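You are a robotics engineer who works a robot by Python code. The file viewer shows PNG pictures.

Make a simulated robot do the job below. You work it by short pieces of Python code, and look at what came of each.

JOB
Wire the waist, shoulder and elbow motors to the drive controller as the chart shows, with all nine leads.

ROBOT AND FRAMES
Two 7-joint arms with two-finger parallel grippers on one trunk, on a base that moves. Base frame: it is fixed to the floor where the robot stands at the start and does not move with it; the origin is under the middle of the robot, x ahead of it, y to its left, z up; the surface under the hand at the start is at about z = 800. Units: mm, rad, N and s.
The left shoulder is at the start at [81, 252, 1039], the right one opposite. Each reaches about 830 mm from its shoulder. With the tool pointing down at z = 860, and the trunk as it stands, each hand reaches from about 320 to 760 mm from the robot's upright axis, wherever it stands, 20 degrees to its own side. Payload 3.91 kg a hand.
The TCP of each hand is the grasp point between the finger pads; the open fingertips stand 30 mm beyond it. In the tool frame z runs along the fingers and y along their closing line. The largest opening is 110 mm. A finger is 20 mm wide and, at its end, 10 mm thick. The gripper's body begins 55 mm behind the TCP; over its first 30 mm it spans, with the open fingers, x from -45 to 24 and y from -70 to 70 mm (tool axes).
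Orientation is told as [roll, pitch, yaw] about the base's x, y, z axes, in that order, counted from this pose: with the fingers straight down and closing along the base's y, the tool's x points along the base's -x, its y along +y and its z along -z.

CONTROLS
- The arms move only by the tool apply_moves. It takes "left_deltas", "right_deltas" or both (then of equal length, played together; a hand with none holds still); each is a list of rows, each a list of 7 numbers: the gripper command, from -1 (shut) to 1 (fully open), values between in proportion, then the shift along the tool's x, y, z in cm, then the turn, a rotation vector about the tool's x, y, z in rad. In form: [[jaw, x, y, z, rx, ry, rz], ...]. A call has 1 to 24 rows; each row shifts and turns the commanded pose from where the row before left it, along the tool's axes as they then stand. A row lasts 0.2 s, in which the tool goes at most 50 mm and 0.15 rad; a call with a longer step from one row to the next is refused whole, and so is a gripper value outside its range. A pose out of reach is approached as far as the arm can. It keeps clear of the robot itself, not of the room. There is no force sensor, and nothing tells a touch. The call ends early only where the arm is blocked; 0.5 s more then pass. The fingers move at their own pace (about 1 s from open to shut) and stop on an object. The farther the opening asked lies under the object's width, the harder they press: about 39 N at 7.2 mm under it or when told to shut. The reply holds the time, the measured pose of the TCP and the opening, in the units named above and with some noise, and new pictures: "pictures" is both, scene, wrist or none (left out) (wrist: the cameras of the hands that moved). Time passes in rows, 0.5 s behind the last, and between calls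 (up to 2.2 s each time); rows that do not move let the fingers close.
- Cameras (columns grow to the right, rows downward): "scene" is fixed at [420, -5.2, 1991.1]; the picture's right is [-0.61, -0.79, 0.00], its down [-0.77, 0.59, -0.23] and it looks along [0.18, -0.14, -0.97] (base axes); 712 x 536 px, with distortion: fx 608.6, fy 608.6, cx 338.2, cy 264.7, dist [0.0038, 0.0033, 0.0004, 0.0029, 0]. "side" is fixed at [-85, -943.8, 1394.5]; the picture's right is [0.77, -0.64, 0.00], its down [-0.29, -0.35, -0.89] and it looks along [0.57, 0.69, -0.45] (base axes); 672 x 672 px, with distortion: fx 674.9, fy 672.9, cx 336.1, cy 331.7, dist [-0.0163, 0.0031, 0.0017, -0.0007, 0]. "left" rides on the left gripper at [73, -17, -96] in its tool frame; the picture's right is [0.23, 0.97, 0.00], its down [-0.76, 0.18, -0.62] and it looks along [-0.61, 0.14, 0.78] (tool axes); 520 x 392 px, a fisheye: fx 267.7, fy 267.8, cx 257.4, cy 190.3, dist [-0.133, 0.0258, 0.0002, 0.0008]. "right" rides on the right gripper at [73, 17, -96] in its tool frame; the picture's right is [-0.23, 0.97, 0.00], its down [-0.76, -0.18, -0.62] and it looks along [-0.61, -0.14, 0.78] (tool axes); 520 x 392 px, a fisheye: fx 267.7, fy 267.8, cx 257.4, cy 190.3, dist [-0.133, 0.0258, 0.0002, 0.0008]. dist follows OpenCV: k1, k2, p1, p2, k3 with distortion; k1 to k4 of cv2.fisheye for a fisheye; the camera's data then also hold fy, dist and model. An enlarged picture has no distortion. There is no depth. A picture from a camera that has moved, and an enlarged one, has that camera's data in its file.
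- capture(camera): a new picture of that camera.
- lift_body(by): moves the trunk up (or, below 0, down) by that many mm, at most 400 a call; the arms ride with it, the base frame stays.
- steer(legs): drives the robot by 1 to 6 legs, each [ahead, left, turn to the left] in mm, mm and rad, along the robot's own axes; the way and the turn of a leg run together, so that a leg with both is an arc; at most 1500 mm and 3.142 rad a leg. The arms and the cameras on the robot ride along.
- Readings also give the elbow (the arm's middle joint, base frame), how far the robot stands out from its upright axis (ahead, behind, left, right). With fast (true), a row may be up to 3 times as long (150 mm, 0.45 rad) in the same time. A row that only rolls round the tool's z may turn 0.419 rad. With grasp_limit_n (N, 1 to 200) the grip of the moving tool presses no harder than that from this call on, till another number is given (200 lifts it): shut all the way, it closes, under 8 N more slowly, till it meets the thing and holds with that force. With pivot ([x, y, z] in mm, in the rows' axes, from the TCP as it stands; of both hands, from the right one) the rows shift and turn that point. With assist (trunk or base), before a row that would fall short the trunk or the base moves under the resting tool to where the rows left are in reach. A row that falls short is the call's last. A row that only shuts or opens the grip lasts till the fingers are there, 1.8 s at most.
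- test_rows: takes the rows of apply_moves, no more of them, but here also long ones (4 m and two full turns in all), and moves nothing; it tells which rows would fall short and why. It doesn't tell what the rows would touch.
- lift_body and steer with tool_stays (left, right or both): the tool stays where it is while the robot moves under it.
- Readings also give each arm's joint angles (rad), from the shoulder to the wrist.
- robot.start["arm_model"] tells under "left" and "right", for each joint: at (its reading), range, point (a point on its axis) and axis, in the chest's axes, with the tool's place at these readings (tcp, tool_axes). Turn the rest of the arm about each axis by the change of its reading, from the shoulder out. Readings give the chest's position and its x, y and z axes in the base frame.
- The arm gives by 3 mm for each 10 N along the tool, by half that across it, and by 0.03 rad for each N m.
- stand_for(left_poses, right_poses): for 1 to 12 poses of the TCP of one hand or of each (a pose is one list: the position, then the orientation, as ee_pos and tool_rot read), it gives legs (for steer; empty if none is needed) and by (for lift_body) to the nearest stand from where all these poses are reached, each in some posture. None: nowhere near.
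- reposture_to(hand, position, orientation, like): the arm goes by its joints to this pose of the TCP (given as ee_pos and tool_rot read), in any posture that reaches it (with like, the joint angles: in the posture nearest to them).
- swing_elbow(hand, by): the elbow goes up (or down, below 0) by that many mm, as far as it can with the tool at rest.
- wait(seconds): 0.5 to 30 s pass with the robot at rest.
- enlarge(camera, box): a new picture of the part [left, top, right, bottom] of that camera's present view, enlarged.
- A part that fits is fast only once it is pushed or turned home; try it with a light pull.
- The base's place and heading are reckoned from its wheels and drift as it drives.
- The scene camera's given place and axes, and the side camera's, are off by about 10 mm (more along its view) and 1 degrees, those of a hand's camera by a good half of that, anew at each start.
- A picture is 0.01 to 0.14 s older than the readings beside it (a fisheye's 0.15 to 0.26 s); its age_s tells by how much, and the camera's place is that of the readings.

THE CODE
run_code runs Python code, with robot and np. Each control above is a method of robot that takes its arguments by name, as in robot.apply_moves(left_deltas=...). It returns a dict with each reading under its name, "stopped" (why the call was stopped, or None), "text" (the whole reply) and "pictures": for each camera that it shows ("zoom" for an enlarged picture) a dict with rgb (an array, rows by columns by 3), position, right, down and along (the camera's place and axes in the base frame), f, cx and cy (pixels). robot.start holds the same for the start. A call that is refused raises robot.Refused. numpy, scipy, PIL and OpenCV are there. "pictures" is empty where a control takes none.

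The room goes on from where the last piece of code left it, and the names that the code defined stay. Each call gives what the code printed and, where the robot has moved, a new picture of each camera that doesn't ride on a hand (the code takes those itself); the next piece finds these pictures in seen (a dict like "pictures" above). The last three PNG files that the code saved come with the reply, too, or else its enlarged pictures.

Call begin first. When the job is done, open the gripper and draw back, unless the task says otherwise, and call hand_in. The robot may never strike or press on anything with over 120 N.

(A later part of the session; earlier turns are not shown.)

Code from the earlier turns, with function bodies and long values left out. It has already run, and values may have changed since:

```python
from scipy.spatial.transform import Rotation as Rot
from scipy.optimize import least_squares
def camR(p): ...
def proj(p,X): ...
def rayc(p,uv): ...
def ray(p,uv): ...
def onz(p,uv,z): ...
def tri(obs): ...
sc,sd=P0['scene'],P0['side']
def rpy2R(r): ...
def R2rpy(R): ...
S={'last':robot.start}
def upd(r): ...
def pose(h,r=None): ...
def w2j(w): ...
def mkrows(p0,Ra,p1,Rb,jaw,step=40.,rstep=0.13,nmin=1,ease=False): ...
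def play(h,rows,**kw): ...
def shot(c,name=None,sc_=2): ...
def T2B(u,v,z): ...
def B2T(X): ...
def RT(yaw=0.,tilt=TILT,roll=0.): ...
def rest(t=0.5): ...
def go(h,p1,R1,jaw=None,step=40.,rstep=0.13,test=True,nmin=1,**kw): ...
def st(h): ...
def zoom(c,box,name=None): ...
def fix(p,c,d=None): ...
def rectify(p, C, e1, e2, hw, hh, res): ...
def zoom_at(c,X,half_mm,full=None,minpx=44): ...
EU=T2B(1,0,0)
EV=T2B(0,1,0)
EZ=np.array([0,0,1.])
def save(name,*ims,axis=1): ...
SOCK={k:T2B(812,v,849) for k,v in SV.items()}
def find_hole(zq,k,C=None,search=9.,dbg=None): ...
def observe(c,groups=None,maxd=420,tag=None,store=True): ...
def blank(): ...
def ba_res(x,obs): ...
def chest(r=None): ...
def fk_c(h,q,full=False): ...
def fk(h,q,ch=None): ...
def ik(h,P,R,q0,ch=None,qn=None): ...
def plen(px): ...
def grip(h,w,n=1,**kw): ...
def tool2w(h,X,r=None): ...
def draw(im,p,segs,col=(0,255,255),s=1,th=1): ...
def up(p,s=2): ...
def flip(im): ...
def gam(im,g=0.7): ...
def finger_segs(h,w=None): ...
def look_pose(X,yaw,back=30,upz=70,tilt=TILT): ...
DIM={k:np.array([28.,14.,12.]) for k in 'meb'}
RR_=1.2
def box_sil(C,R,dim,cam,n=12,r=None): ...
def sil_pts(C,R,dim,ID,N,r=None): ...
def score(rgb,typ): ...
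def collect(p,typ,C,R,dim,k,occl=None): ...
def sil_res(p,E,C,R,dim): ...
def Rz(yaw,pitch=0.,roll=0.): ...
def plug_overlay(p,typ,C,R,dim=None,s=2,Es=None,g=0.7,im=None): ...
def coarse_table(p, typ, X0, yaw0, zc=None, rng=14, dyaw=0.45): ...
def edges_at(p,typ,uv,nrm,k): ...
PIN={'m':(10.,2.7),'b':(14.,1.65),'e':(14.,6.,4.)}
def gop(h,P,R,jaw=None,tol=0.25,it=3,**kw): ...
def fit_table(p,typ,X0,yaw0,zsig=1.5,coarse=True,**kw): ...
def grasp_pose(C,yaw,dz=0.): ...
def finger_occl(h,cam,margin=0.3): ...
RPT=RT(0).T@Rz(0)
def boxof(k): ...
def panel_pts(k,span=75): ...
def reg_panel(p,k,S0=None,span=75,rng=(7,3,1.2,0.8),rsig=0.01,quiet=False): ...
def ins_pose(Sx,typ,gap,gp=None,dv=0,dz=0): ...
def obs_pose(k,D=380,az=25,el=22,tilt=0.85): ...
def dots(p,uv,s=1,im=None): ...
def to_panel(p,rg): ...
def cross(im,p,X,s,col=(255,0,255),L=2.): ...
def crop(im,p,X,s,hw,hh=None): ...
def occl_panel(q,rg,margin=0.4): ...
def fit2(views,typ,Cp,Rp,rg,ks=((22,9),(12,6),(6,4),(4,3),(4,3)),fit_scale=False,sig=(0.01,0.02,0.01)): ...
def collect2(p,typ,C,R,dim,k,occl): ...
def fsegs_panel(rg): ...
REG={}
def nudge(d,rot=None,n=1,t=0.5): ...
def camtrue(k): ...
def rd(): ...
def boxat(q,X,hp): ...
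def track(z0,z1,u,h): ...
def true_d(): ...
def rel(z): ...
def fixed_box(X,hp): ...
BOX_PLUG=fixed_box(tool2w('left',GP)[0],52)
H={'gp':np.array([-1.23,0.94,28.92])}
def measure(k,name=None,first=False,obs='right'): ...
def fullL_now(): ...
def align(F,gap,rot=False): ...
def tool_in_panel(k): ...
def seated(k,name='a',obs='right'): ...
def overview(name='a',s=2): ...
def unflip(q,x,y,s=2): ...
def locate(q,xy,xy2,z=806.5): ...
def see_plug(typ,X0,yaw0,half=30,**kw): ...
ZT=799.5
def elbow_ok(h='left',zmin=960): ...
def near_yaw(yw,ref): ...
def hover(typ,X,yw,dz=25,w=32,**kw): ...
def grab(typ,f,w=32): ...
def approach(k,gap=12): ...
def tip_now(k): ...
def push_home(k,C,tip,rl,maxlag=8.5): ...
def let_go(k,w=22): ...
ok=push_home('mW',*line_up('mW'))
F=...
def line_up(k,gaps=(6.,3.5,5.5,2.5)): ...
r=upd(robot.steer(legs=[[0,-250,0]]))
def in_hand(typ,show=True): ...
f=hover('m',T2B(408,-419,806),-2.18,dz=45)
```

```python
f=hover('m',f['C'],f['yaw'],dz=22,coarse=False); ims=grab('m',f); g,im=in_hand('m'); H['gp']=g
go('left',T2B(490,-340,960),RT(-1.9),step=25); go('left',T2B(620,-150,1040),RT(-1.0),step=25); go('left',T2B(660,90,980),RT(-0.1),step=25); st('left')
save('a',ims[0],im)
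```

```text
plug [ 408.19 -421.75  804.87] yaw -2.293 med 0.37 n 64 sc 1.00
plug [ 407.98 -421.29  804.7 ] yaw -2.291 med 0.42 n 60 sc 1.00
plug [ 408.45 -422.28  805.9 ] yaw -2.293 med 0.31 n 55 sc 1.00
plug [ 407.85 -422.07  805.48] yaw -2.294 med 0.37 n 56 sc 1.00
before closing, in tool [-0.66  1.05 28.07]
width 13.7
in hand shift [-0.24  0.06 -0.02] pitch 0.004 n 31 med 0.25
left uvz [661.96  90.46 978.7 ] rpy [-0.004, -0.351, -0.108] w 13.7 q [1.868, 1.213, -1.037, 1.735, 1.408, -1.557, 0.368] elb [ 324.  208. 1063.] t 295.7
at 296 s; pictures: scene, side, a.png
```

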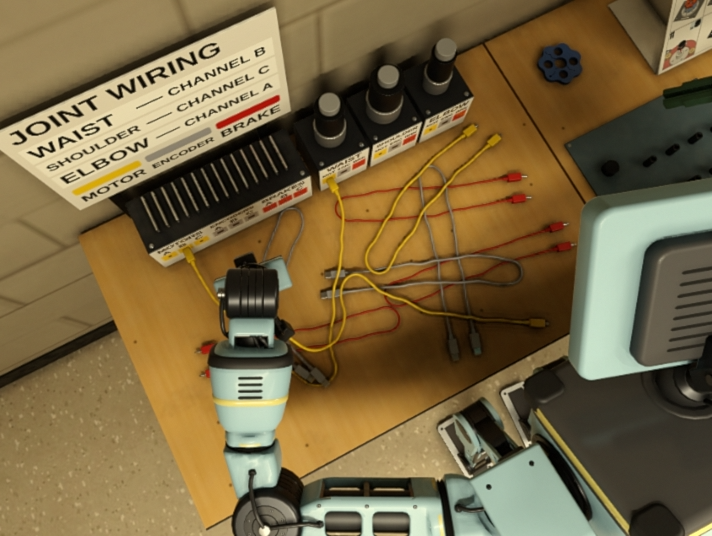

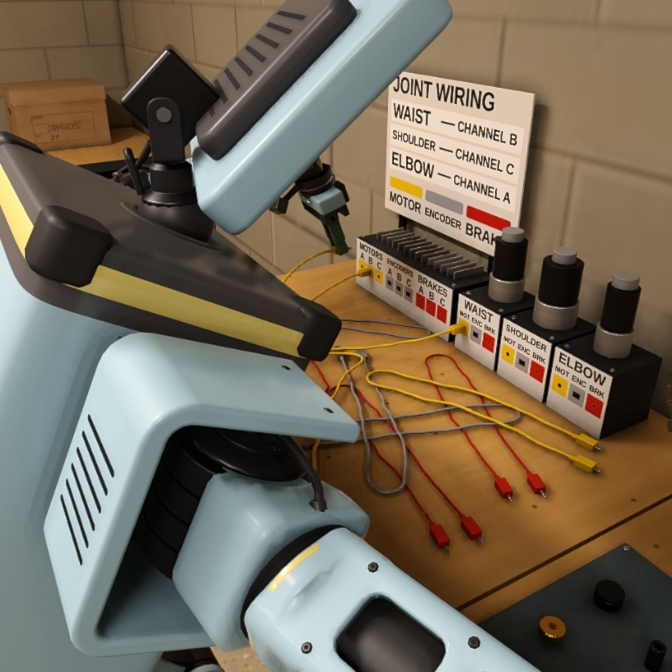

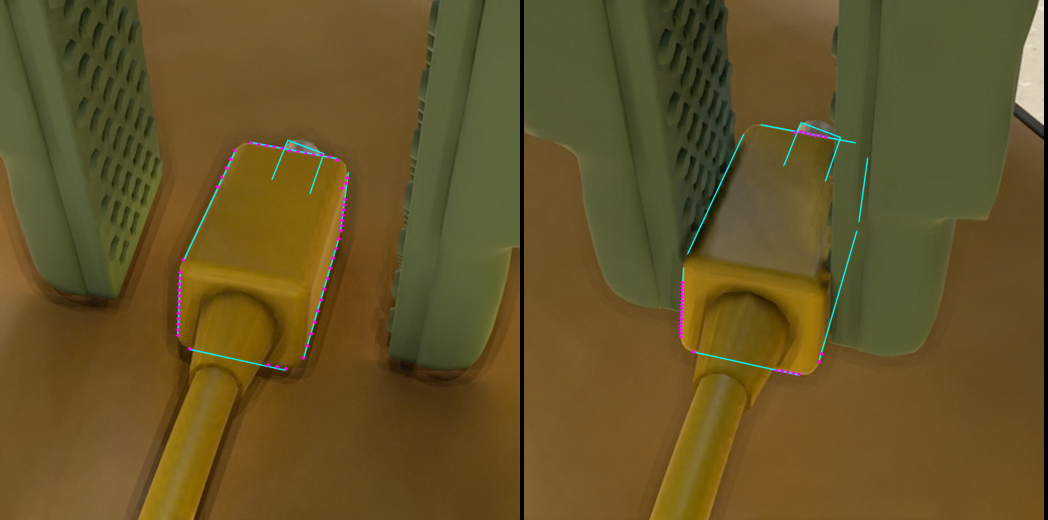

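```python
def pre_view(k,name='a'):
    C,tip,rl=tip_now(k); print('tip',tip,rl['n'],'%.3f'%rl['med']); p,R=pose('left')
    w=rel(zoom_at('left',rl['S']-EU*20,75,fullL_now())); q=to_panel(w,rl); a=cross(dots(w,np.zeros((0,2))),q,np.zeros(3),1)
    g,im=in_hand(k[0]); save(name,flip(a),im); return g
approach('mC'); pre_view('mC')
```

```text
panel mC [804.46 156.01 849.4 ] rot [-0.011, -0.001, 0.002] n 79 med 0.015
left uvz [758.26 155.7  874.8 ] rpy [-0.008, -0.35, 0.006] w 13.7 q [1.768, 0.974, -1.073, 1.168, 1.274, -1.337, 0.136] elb [ 389.  168. 1028.] t 300.5
tip [-10.45   1.28   0.51] 100 0.029
in hand shift [-0.    0.09  0.05] pitch 0.004 n 37 med 0.43
at 301 s; pictures: scene, side, a.png
```

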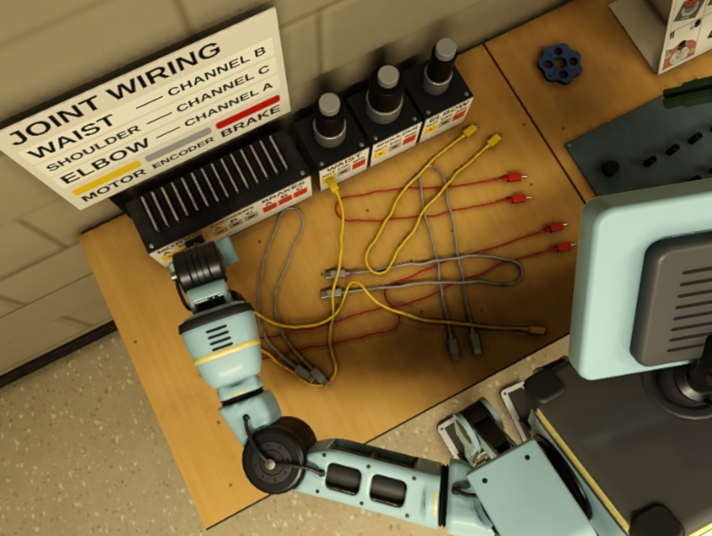

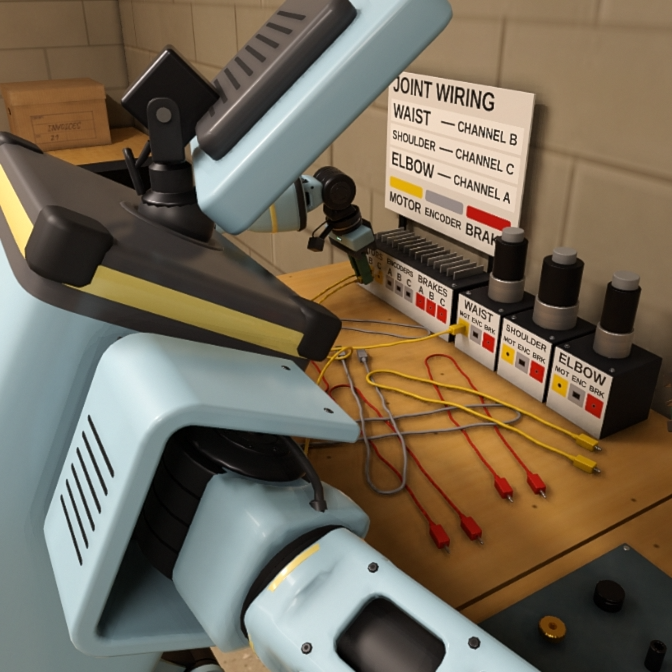

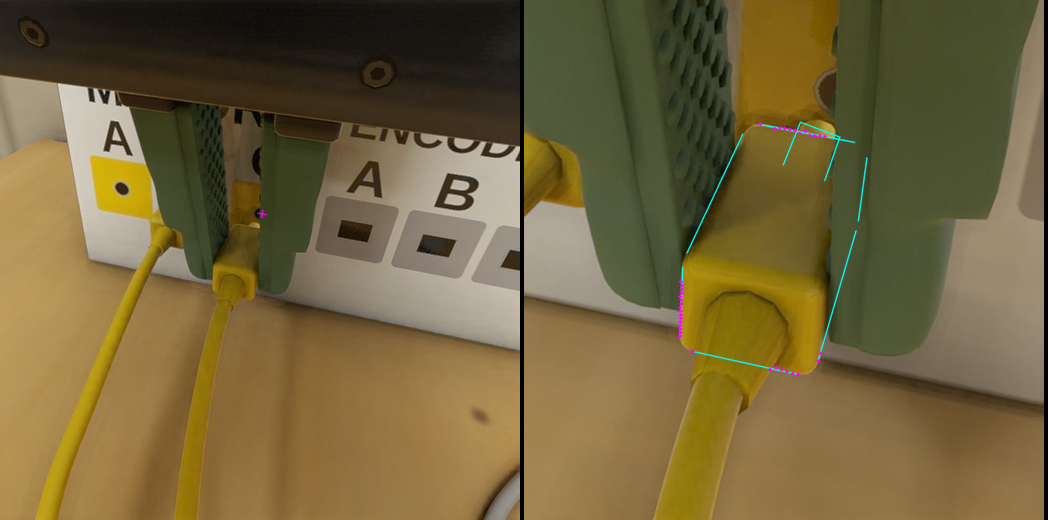

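```python
def seated1(k,name='a'):
    typ=k[0]
    pl=rel(zoom_at('left',REG['left',k]-EU*3,66,fullL_now())); rl=reg_panel(pl,k,REG['left',k],quiet=True)
    q=to_panel(rel(zoom_at('left',rl['S']-EU*14,20,fullL_now())),rl); oc=occl_panel(q,rl); x=np.zeros(6); C0=np.array([-14.5,0,0])
    PR=lambda x:(C0+x[:3],Rot.from_rotvec(x[3:]).as_matrix())
    for kk in(12,6,4):
        E=collect2(q,typ,*PR(x),DIM[typ],kk,oc)
        x=least_squares(lambda x:np.r_[sil_res(q,E,*PR(x),DIM[typ])*0.5,x/[3,0.3,0.1,.02,.01,.01]],x,loss='cauchy',x_scale=[1,1,1,.01,.01,.01]).x
    print('seated',k,C0+x[:3],np.round(x[3:],3).tolist(),len(E['uv']))
    im=flip(plug_overlay(q,typ,C0,np.eye(3),s=1))
    if name: save(name,im)
    return im
def finish(k,name='a'):
    ok=push_home(k,*line_up(k)); print('home:',ok)
    if ok: let_go(k); seated1(k,name)
    return ok
finish('mC')
```

```text
tip [-2.19 -0.07  0.51] aim [-2.44 -0.01  0.1 ] spread [0.29 0.18 0.35] 103
  push C [-21.93   0.38   0.05] in 1.9 lag 1.1 pitch -0.348
  push C [-20.14   0.39   0.12] in 3.7 lag 2.8 pitch -0.346
  push C [-18.51   0.45   0.18] in 5.3 lag 4.7 pitch -0.34
  push C [-14.59   0.35   0.14] in 9.2 lag 4.3 pitch -0.343
  push C [-13.93   0.35   0.18] in 9.9 lag 5.6 pitch -0.339
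  push C [-13.94   0.37   0.28] in 9.9 lag 7.6 pitch -0.335
  light pull C [-13.94   0.36  -0.19] -0.36
home: True
seated mC [-14.21   0.62  -0.02] [0.039, 0.009, 0.027] 83
at 318 s; pictures: scene, side, a.png
```

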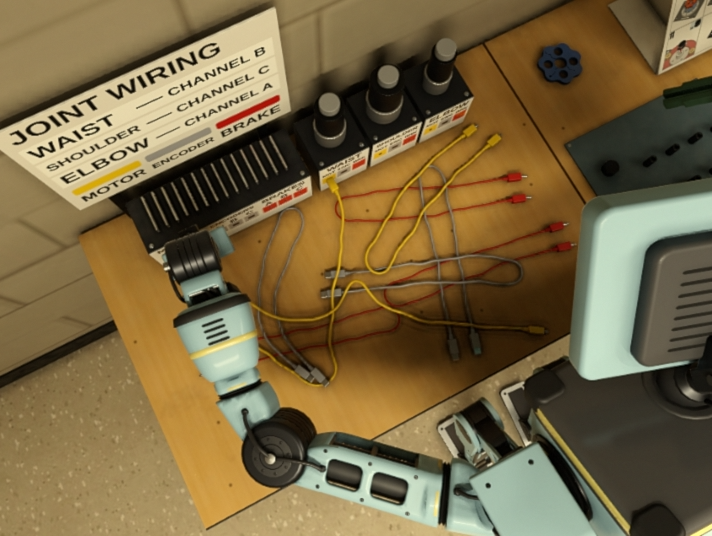

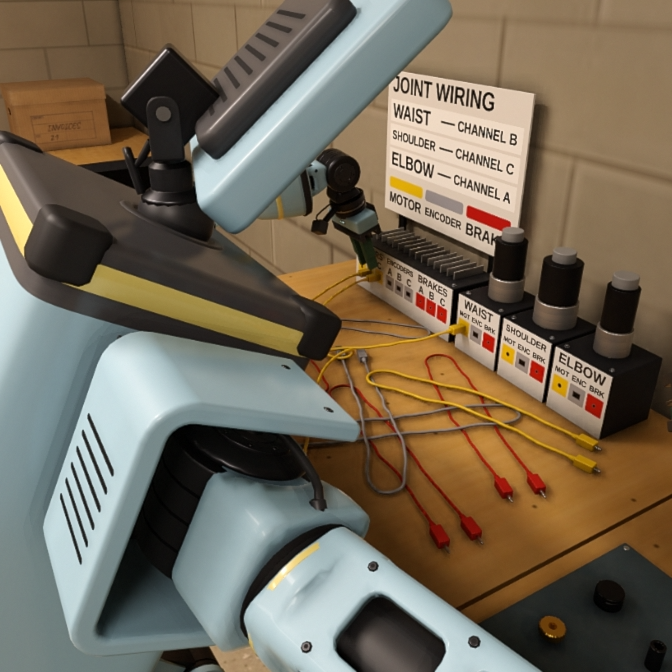

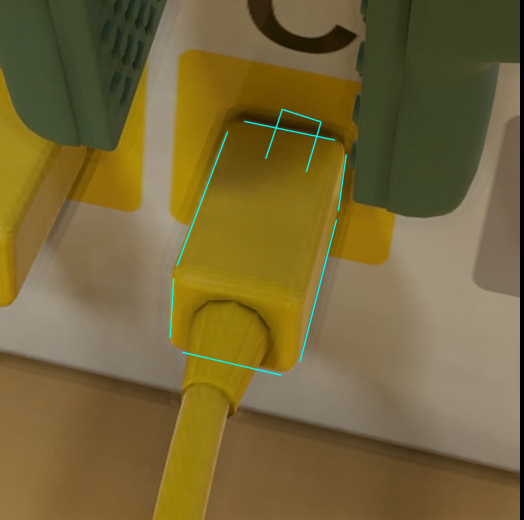

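```python
go('left',T2B(640,200,980),RT(0),jaw=w2j(40))
def see_plug_r(typ,X0,yaw0,half=30,**kw):
    p=fix(zoom_at('right',np.array(X0),half),'right'); f=fit_table(p,typ,X0,yaw0,**kw)
    print('plug',B2T(f['C']),'yaw %.3f med %.2f n %d sc %.2f'%(f['yaw'],f['med'],f['n'],f['sc']))
    f['im']=flip(plug_overlay(p,typ,f['C'],Rz(f['yaw']),Es=f['E'],s=1,g=0.6)); f['p']=p
    return f
def rgrasp(C,yaw,dz=0,tilt=-0.6):
    R=RT(yaw,tilt); return np.array(C)-R@np.array([0,0,30.0])+EZ*dz+3*(np.cos(yaw)*EU+np.sin(yaw)*EV),R
go('right',T2B(620,-580,1030),RT(-0.2,0.2),jaw=w2j(28)); st('right')
Xa=T2B(776,-432,806)
P,R=rgrasp(Xa,-1.46,110); go('right',P-EU*60-EV*15,R); elbow_ok('right',1000); rest(0.6); st('right')
f=see_plug_r('m',Xa,-1.46); q=fix(shot('right'),'right'); save('a',f['im']); save('b',flip(gam(up(q,2),0.8)))
rgE=reg_panel(fix(zoom_at('right',SOCK['eE'],70),'right'),'bE')
```

```text
right uvz [ 621.2  -579.65 1030.6 ] rpy [-0.003, -0.194, -0.201] w 27.3 q [2.147, 0.812, -1.223, 1.902, 1.529, -1.866, 1.264] elb [ 433. -818. 1111.] t 321.8
right uvz [ 718.48 -467.76  941.7 ] rpy [0.004, 0.603, -1.455] w 27.3 q [1.916, 0.548, -1.183, 1.309, 1.824, -1.447, 2.185] elb [ 481. -746. 1034.] t 325.1
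plug [ 782.94 -434.27  804.49] yaw -1.388 med 0.40 n 63 sc 0.78
panel bE [ 809.33 -413.61  847.74] rot [0.009, -0.006, 0.015] n 89 med 0.059
at 325 s; pictures: scene, side, a.png, b.png
```

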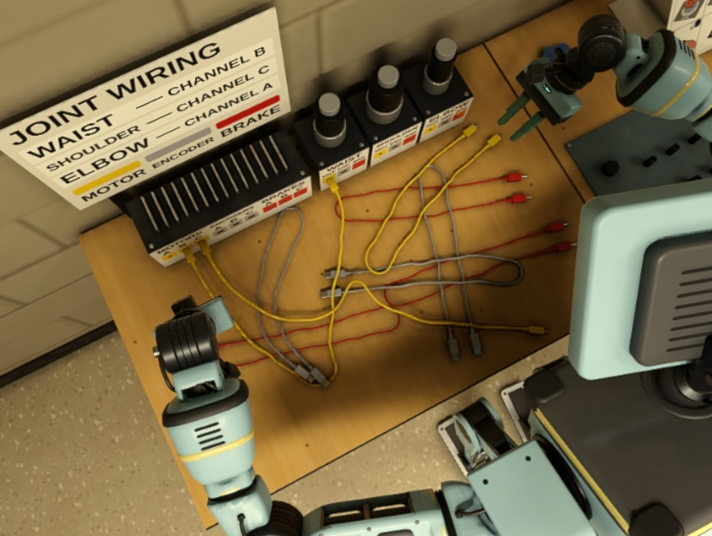

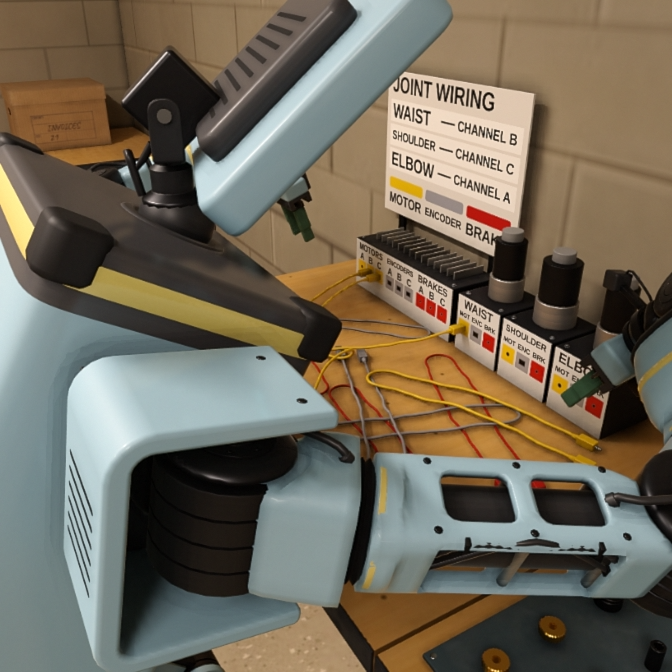

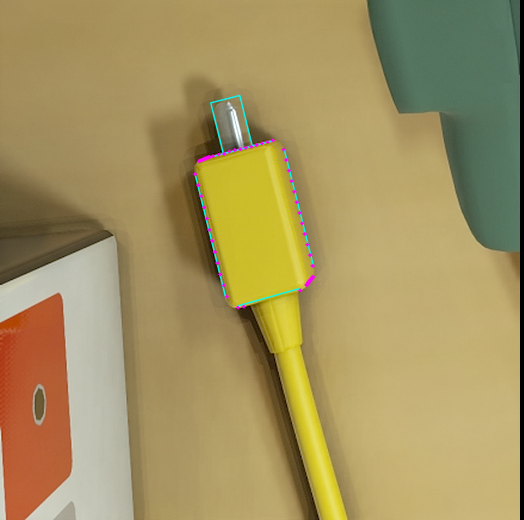

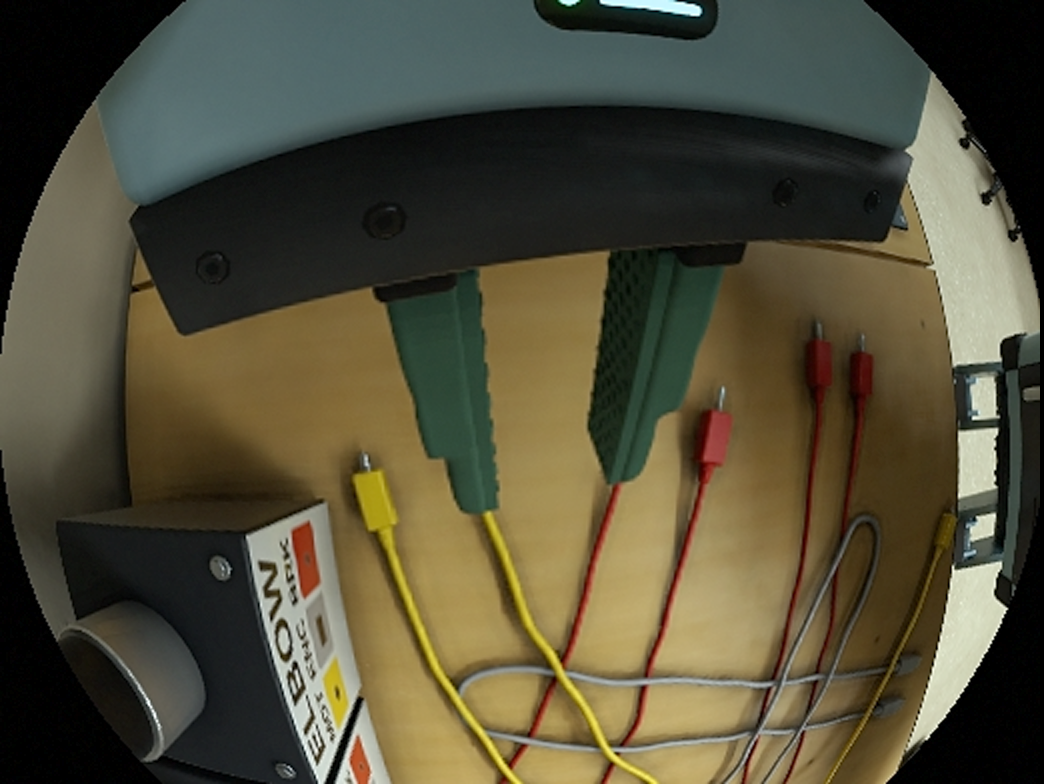

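```python
yw=f['yaw']; fw=np.cos(yw)*EU+np.sin(yw)*EV
P,R=rgrasp(f['C'],yw,60); go('right',P+fw*18-EU*15,R,jaw=w2j(24),step=20); 
P,R=rgrasp(f['C'],yw,20); go('right',P+fw*5-EU*2,R,step=15); rest(0.6); st('right')
f=see_plug_r('m',f['C'],yw,coarse=False); q=fix(shot('right'),'right'); save('a',f['im']); save('b',flip(gam(up(q,2),0.8)))
```

```text
right uvz [ 783.26 -460.33  850.2 ] rpy [0.006, 0.602, -1.386] w 23.4 q [1.866, 0.267, -1.192, 0.705, 1.772, -1.461, 1.749] elb [ 510. -658. 1014.] t 328.0
plug [ 782.34 -435.12  805.31] yaw -1.386 med 0.27 n 56 sc 1.00
at 328 s; pictures: scene, side, a.png, b.png
```

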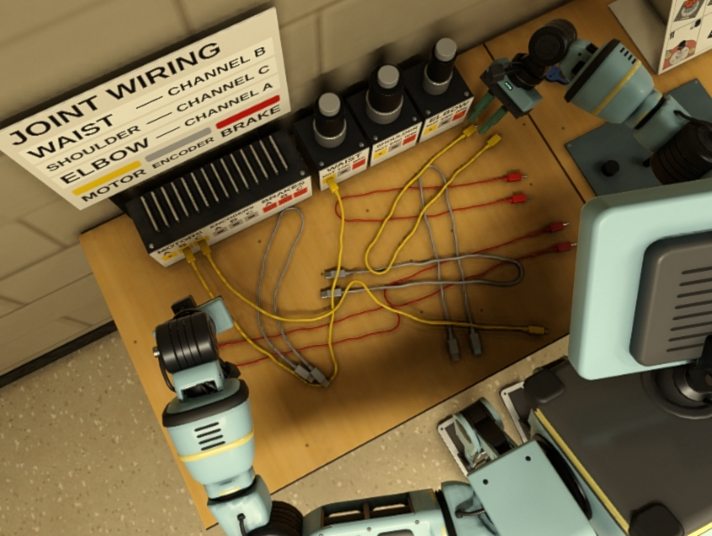

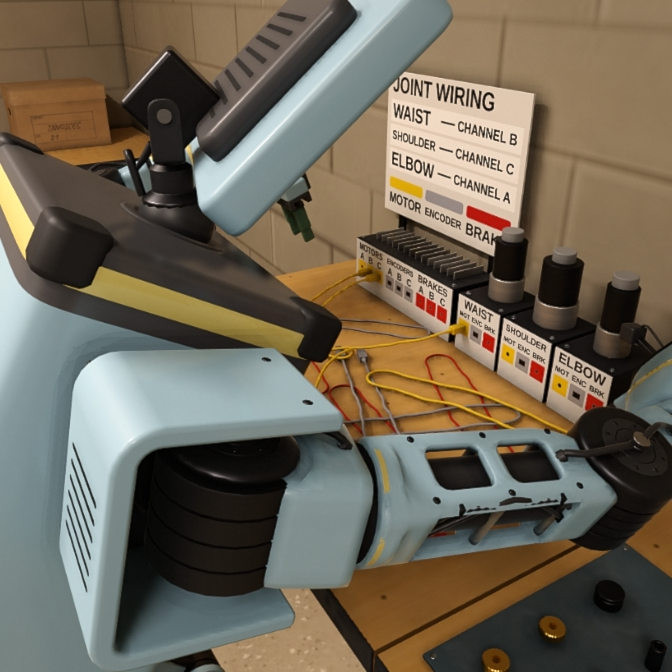

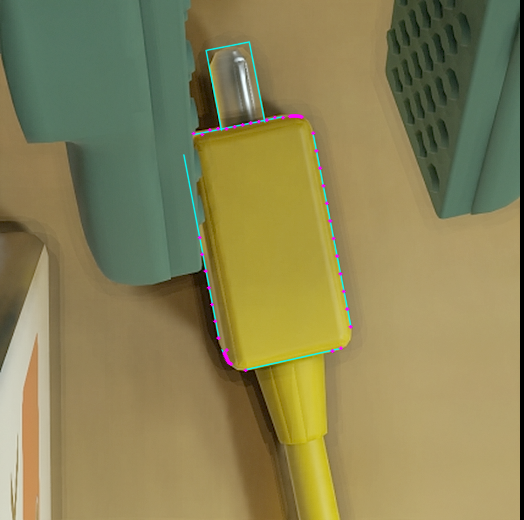

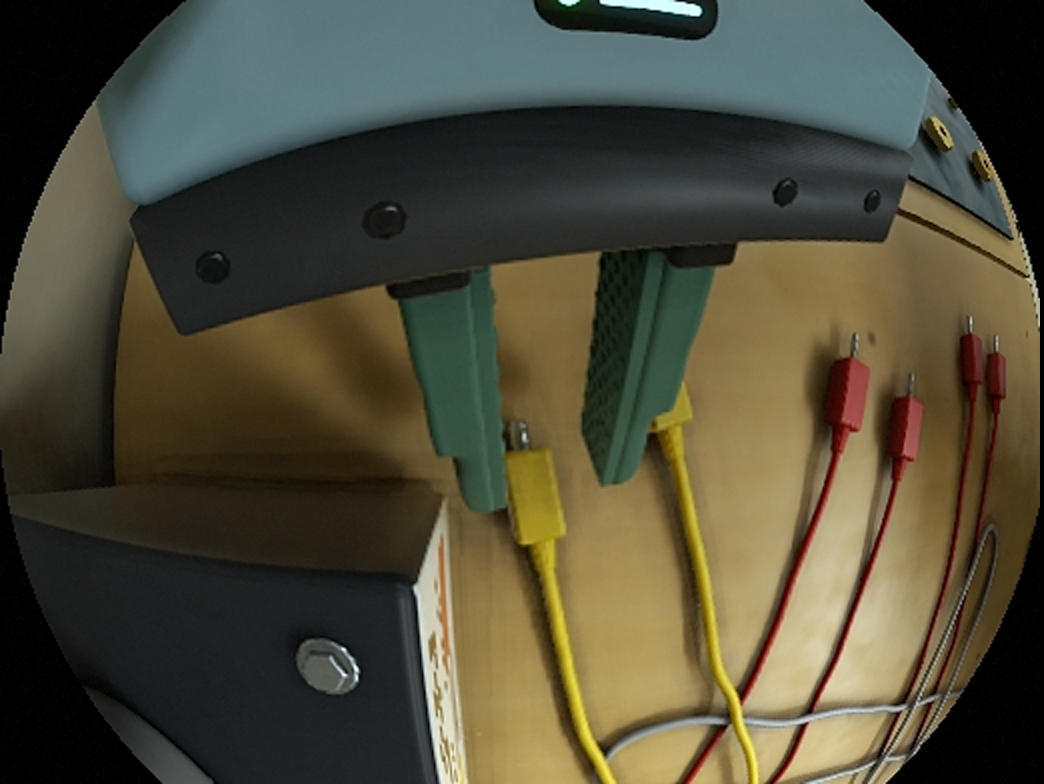

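```python
P,R=rgrasp(f['C'],yw,0.8); go('right',P+fw*2-EU*1,R,step=7); rest(0.6); st('right')
grip('right',0); rest(); wd=S['last']['right_width']; print(wd); assert 12.8<wd<15.2
zg=pose('right')[0][2]
p,R=pose('right'); go('right',p+EZ*20-EU*20,R,step=15); go('right',p+EZ*90-EU*90,R,step=20)
go('right',T2B(580,-280,1000),RT(-1.3,-0.6),step=25); st('right')
go('right',T2B(450,-90,890),RT(-1.25,-0.6),step=25); rest(); st('right')
q=fix(shot('right'),'right'); save('b',flip(gam(up(q,2),0.8)))
```

```text
right uvz [ 785.72 -456.96  833.  ] rpy [0.002, 0.6, -1.384] w 23.4 q [1.854, 0.223, -1.192, 0.621, 1.759, -1.454, 1.696] elb [ 511. -645. 1007.] t 329.6
13.5
right uvz [ 579.42 -278.36 1000.1 ] rpy [0.003, 0.595, -1.299] w 14.0 q [2.005, 0.271, -1.208, 1.649, 1.763, -1.379, 2.667] elb [ 513. -658. 1059.] t 335.7
right uvz [448.26 -90.03 892.8 ] rpy [0.002, 0.61, -1.244] w 14.0 q [1.892, -0.206, -1.461, 1.541, 1.456, -1.117, 2.946] elb [ 499. -499. 1010.] t 338.8
at 339 s; pictures: scene, side, b.png
```

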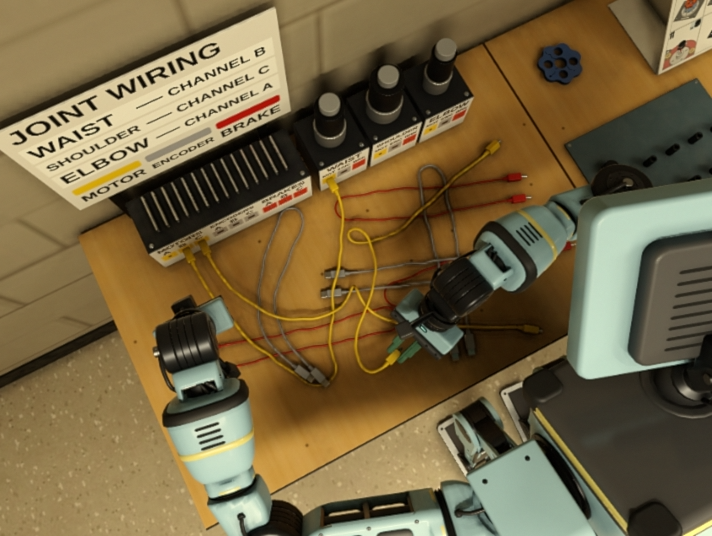

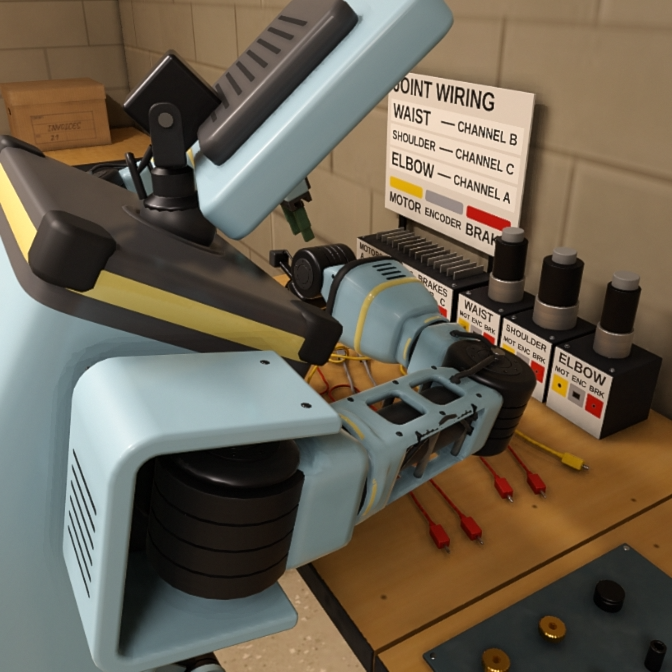

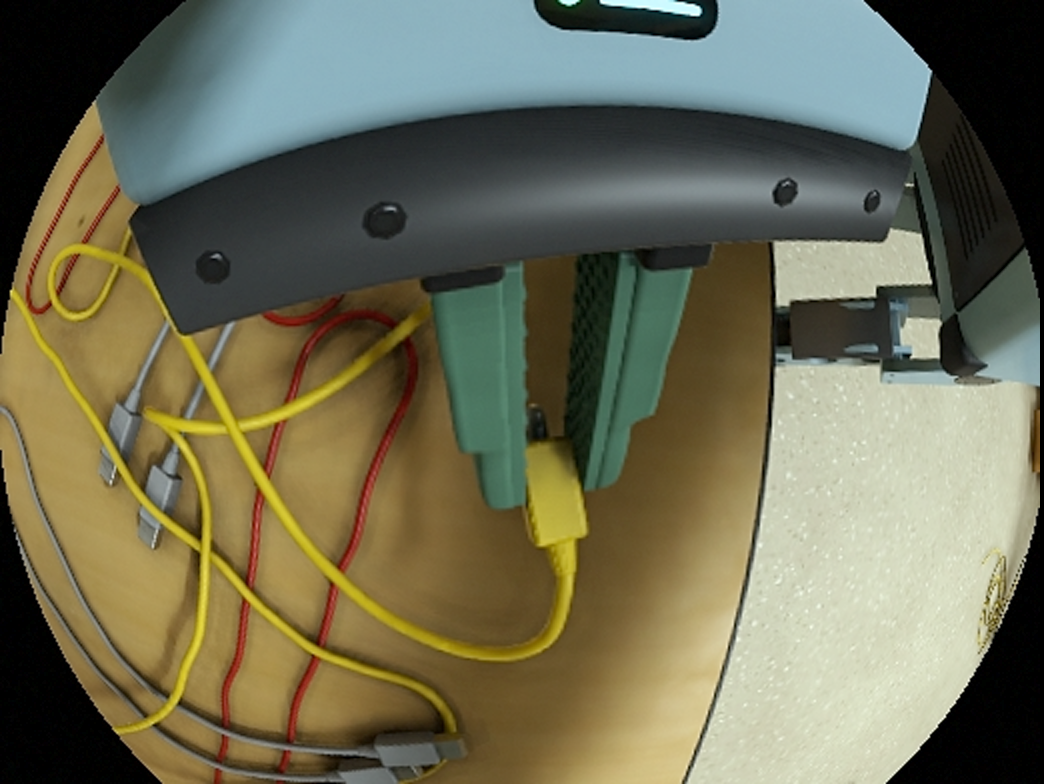

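```python
p,R=pose('right'); go('right',np.r_[p[:2],zg+1.0],RT(-1.25,-0.6),step=15); rest(0.5); st('right')
grip('right',30); rest(0.5); p,R=pose('right'); go('right',p+EZ*50,R,step=20); rest(0.6)
fa=see_plug_r('m',p+R@np.array([0,0,30.]),-1.25)
go('right',T2B(600,-330,980),RT(-1.25,-0.6)); go('right',T2B(715,-500,900),RT(-1.3,-0.6)); rest(0.6); st('right')
fb=see_plug_r('m',T2B(738,-458,806),-1.25); save('a',fa['im'],fb['im'])
```

```text
right uvz [450.37 -91.09 832.4 ] rpy [0.005, 0.599, -1.25] w 14.0 q [1.798, -0.201, -1.555, 1.497, 1.384, -1.04, 2.906] elb [ 490. -501.  981.] t 341.3
plug [434.14 -57.55 805.9 ] yaw -1.203 med 0.12 n 6 sc 0.01
right uvz [ 714.43 -497.79  898.5 ] rpy [0.001, 0.599, -1.307] w 29.5 q [1.854, 0.564, -1.173, 1.234, 1.836, -1.52, 1.941] elb [ 472. -749. 1013.] t 349.3
plug [ 724.48 -455.97  805.8 ] yaw -0.869 med 0.12 n 12 sc 0.44
at 349 s; pictures: scene, side, a.png
```

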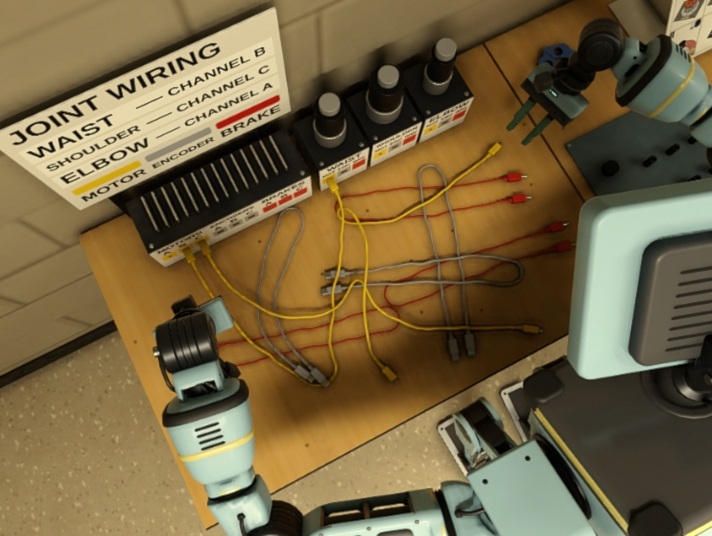

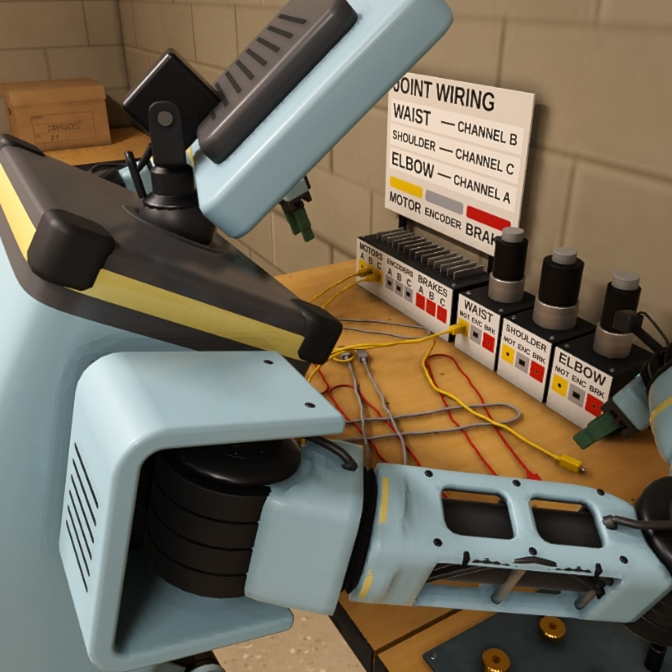

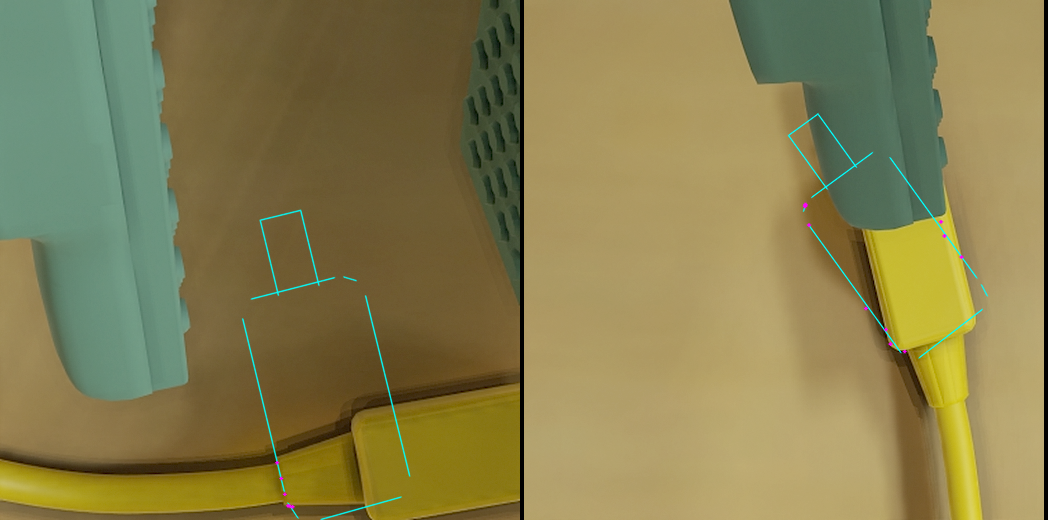

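```python
go('right',T2B(640,-600,1020),RT(-0.3,0.0)); go('right',T2B(560,-720,1060),RT(0.6,0.6),jaw=-0.9); st('right')
def sc_loc(a,b,z=812):
    A,B=B2T(onz(sc,[a,b],z)); return T2B(A[0]-7,A[1]-2,806),np.arctan2(B[1]-A[1],B[0]-A[0])
z1=zoom('scene',[290,170,430,310]); z2=zoom('side',[330,300,470,440]); save('a',gam(z1['rgb']),gam(z2['rgb']))
X,yw=sc_loc((388,372),(394,381)); print(B2T(X),yw)
go('left',T2B(560,30,960),RT(-1.3)); go('left',T2B(450,-40,900),RT(-2.8))
f=hover('m',X,near_yaw(yw,-2.9),dz=45); st('left'); save('b',f['im'])
```

```text
right uvz [ 559.81 -717.81 1059.  ] rpy [-0.009, -0.599, 0.604] w 5.8 q [2.183, 1.52, -1.187, 2.126, 1.785, -1.353, 0.049] elb [ 230. -928. 1093.] t 354.7
[421.1  -49.93 806.  ] -3.044169428184781
plug [399.86 -58.84 793.55] yaw -2.868 med 0.73 n 62 sc 0.72
left uvz [432.83 -49.47 877.9 ] rpy [-0.004, -0.348, 3.246] w 31.5 q [1.613, 1.197, -1.093, 2.299, 1.772, -1.829, -1.923] elb [ 323.  206. 1021.] t 361.3
at 361 s; pictures: scene, side, a.png, b.png
```

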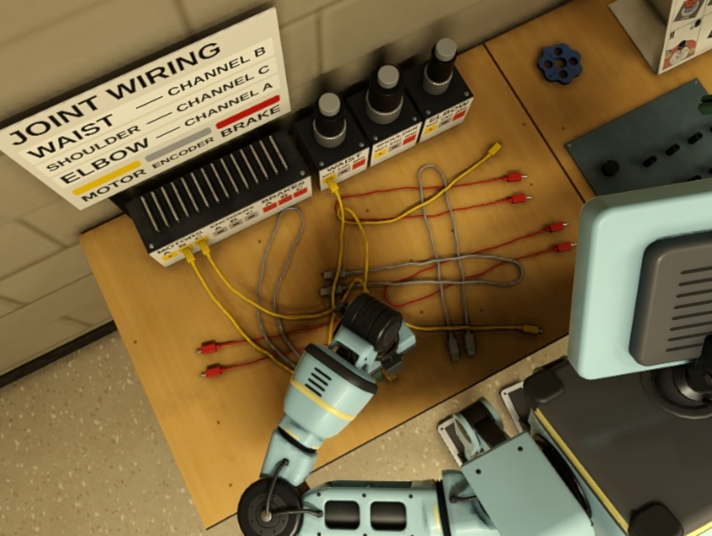

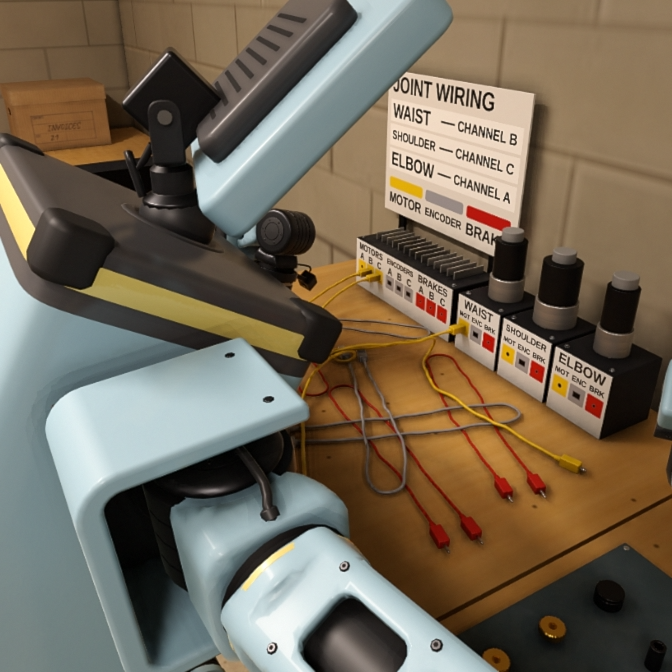

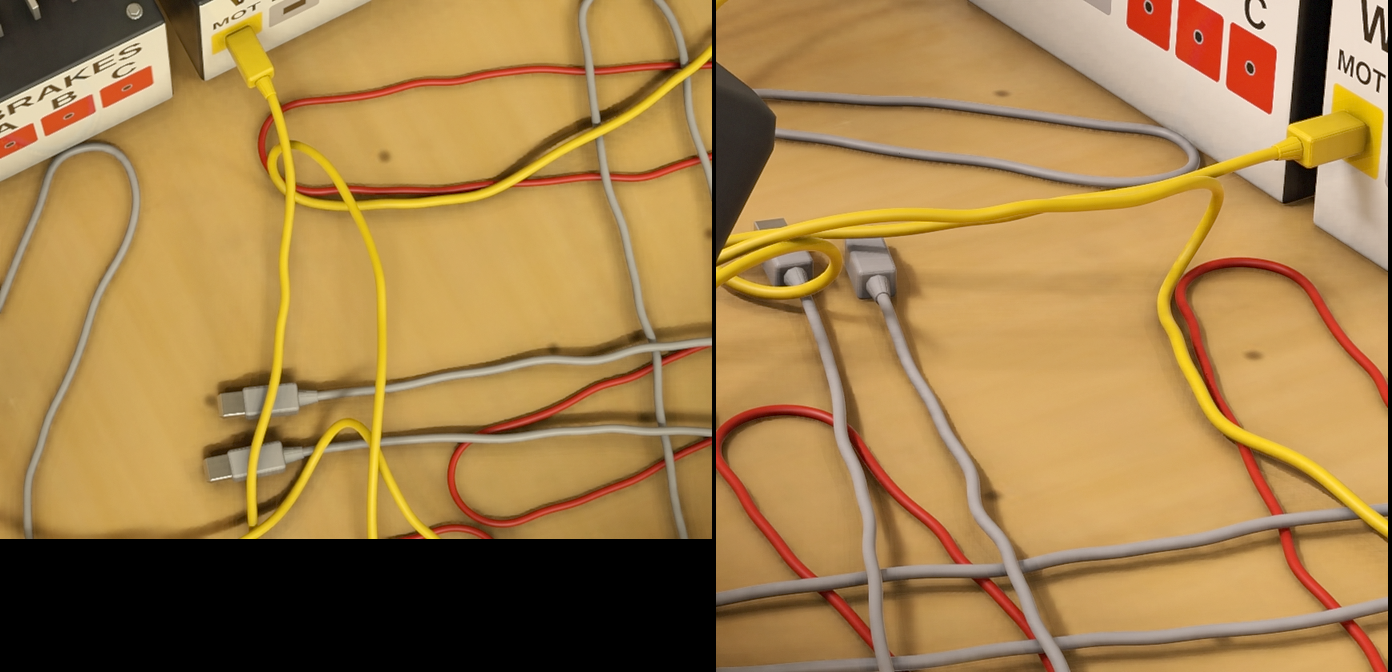

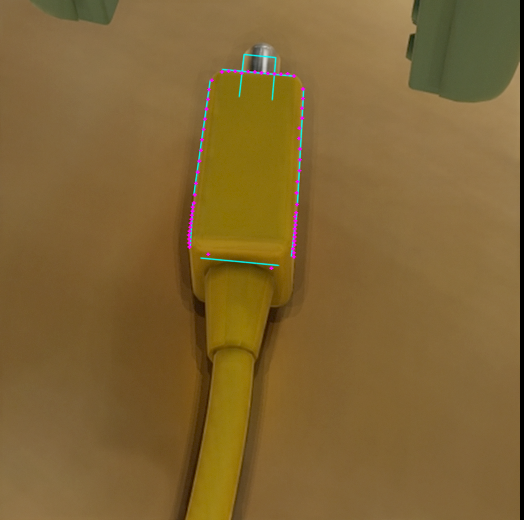

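```python
DFLAT=np.array([27.65,14.95,12.8]); DSIDE=np.array([27.65,12.8,14.95])
def lie(typ,side): DIM[typ]=(DSIDE if side else DFLAT).copy()
def see_any(typ,X0,yaw0,half=32,**kw):
    p=rel(zoom_at('left',np.array(X0),half,fullL_now())); fs=[]
    for side in(False,True):
        lie(typ,side); f=fit_table(p,typ,X0,yaw0,**kw); f['side']=side; f['dz']=f['C'][2]-DIM[typ][2]/2-ZT
        f['bad']=f['med']+abs(f['dz'])*0.1+max(0,55-f['n'])*0.02; fs.append(f)
        print('side' if side else 'flat',B2T(f['C']),'yaw %.3f med %.2f n %d sc %.2f dz %.1f'%(f['yaw'],f['med'],f['n'],f['sc'],f['dz']))
    f=min(fs,key=lambda f:f['bad']); lie(typ,f['side'])
    f['im']=flip(plug_overlay(p,typ,f['C'],Rz(f['yaw']),Es=f['E'],s=1,g=0.6)); f['p']=p
    return f
f=see_any('m',T2B(414,-53,807),-2.87); save('a',f['im'])
```

```text
flat [401.04 -58.57 794.73] yaw -2.867 med 0.82 n 62 sc 0.72 dz -11.2
side [418.83 -53.49 811.55] yaw -2.861 med 0.58 n 58 sc 0.74 dz 4.6
at 361 s; pictures: a.png
```

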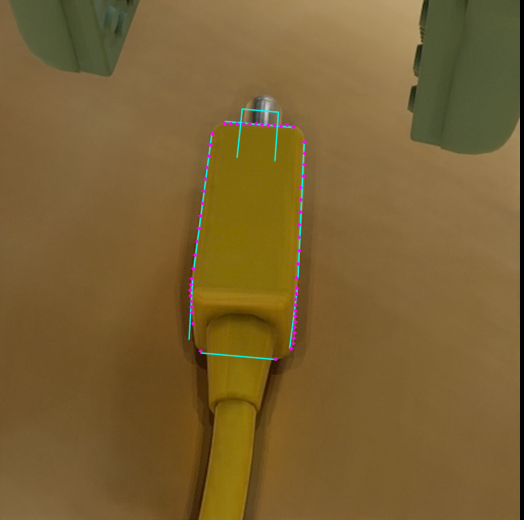

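```python
p1=f['p']; X=T2B(416,-54,807)
go('left',*look_pose(X,-1.9,back=0,upz=85),jaw=w2j(70)); rest(0.6)
p2=rel(zoom_at('left',X,32,fullL_now()))
def fit6(ps,typ,C0,yaw0,ks=(16,10,6,4,4),shift=0.8,roll0=0.,pitch0=0.):
    x=np.r_[yaw0,pitch0,roll0,np.tile(C0,len(ps))]
    for k in ks:
        Es=[collect(p,typ,x[3+3*i:6+3*i],Rz(*x[:3]),DIM[typ],k) for i,p in enumerate(ps)]
        def fn(x):
            Cs=x[3:].reshape(-1,3); R=Rz(*x[:3]); low=Cs.mean(0)[2]-np.abs(R[2])@(DIM[typ]/2-RR_)-RR_
            return np.concatenate([sil_res(p,E,C,R,DIM[typ]) for p,E,C in zip(ps,Es,Cs)]+[(Cs-Cs.mean(0)).ravel()/shift,[(low-ZT)/3,x[1]/0.3,x[2]/0.5]])
        s_=least_squares(fn,x,loss='soft_l1',f_scale=0.5); x=s_.x
    Cs=x[3:].reshape(-1,3); print('ypr',np.round(x[:3],3).tolist(),B2T(Cs).round(1).tolist(),'med %.2f'%np.median(np.abs(s_.fun)))
    return x[:3],Cs,[flip(plug_overlay(p,typ,C,Rz(*x[:3]),s=1,g=0.6,Es=E)) for p,C,E in zip(ps,Cs,Es)]
lie('m',True); b=coarse_table(p2,'m',X,-2.86); print(B2T(b[2]),b[:2])
ypr,Cs,ims=fit6([p1,p2],'m',b[2],-2.86); save('a',*ims)
```

```text
[417.8  -55.   806.98] (0.7441555261611938, np.float64(-2.7600000000000002))
ypr [-2.859, 0.136, -0.052] [[418.8, -53.1, 810.9], [418.3, -53.0, 809.5]] med 0.48
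at 364 s; pictures: scene, side, a.png
```

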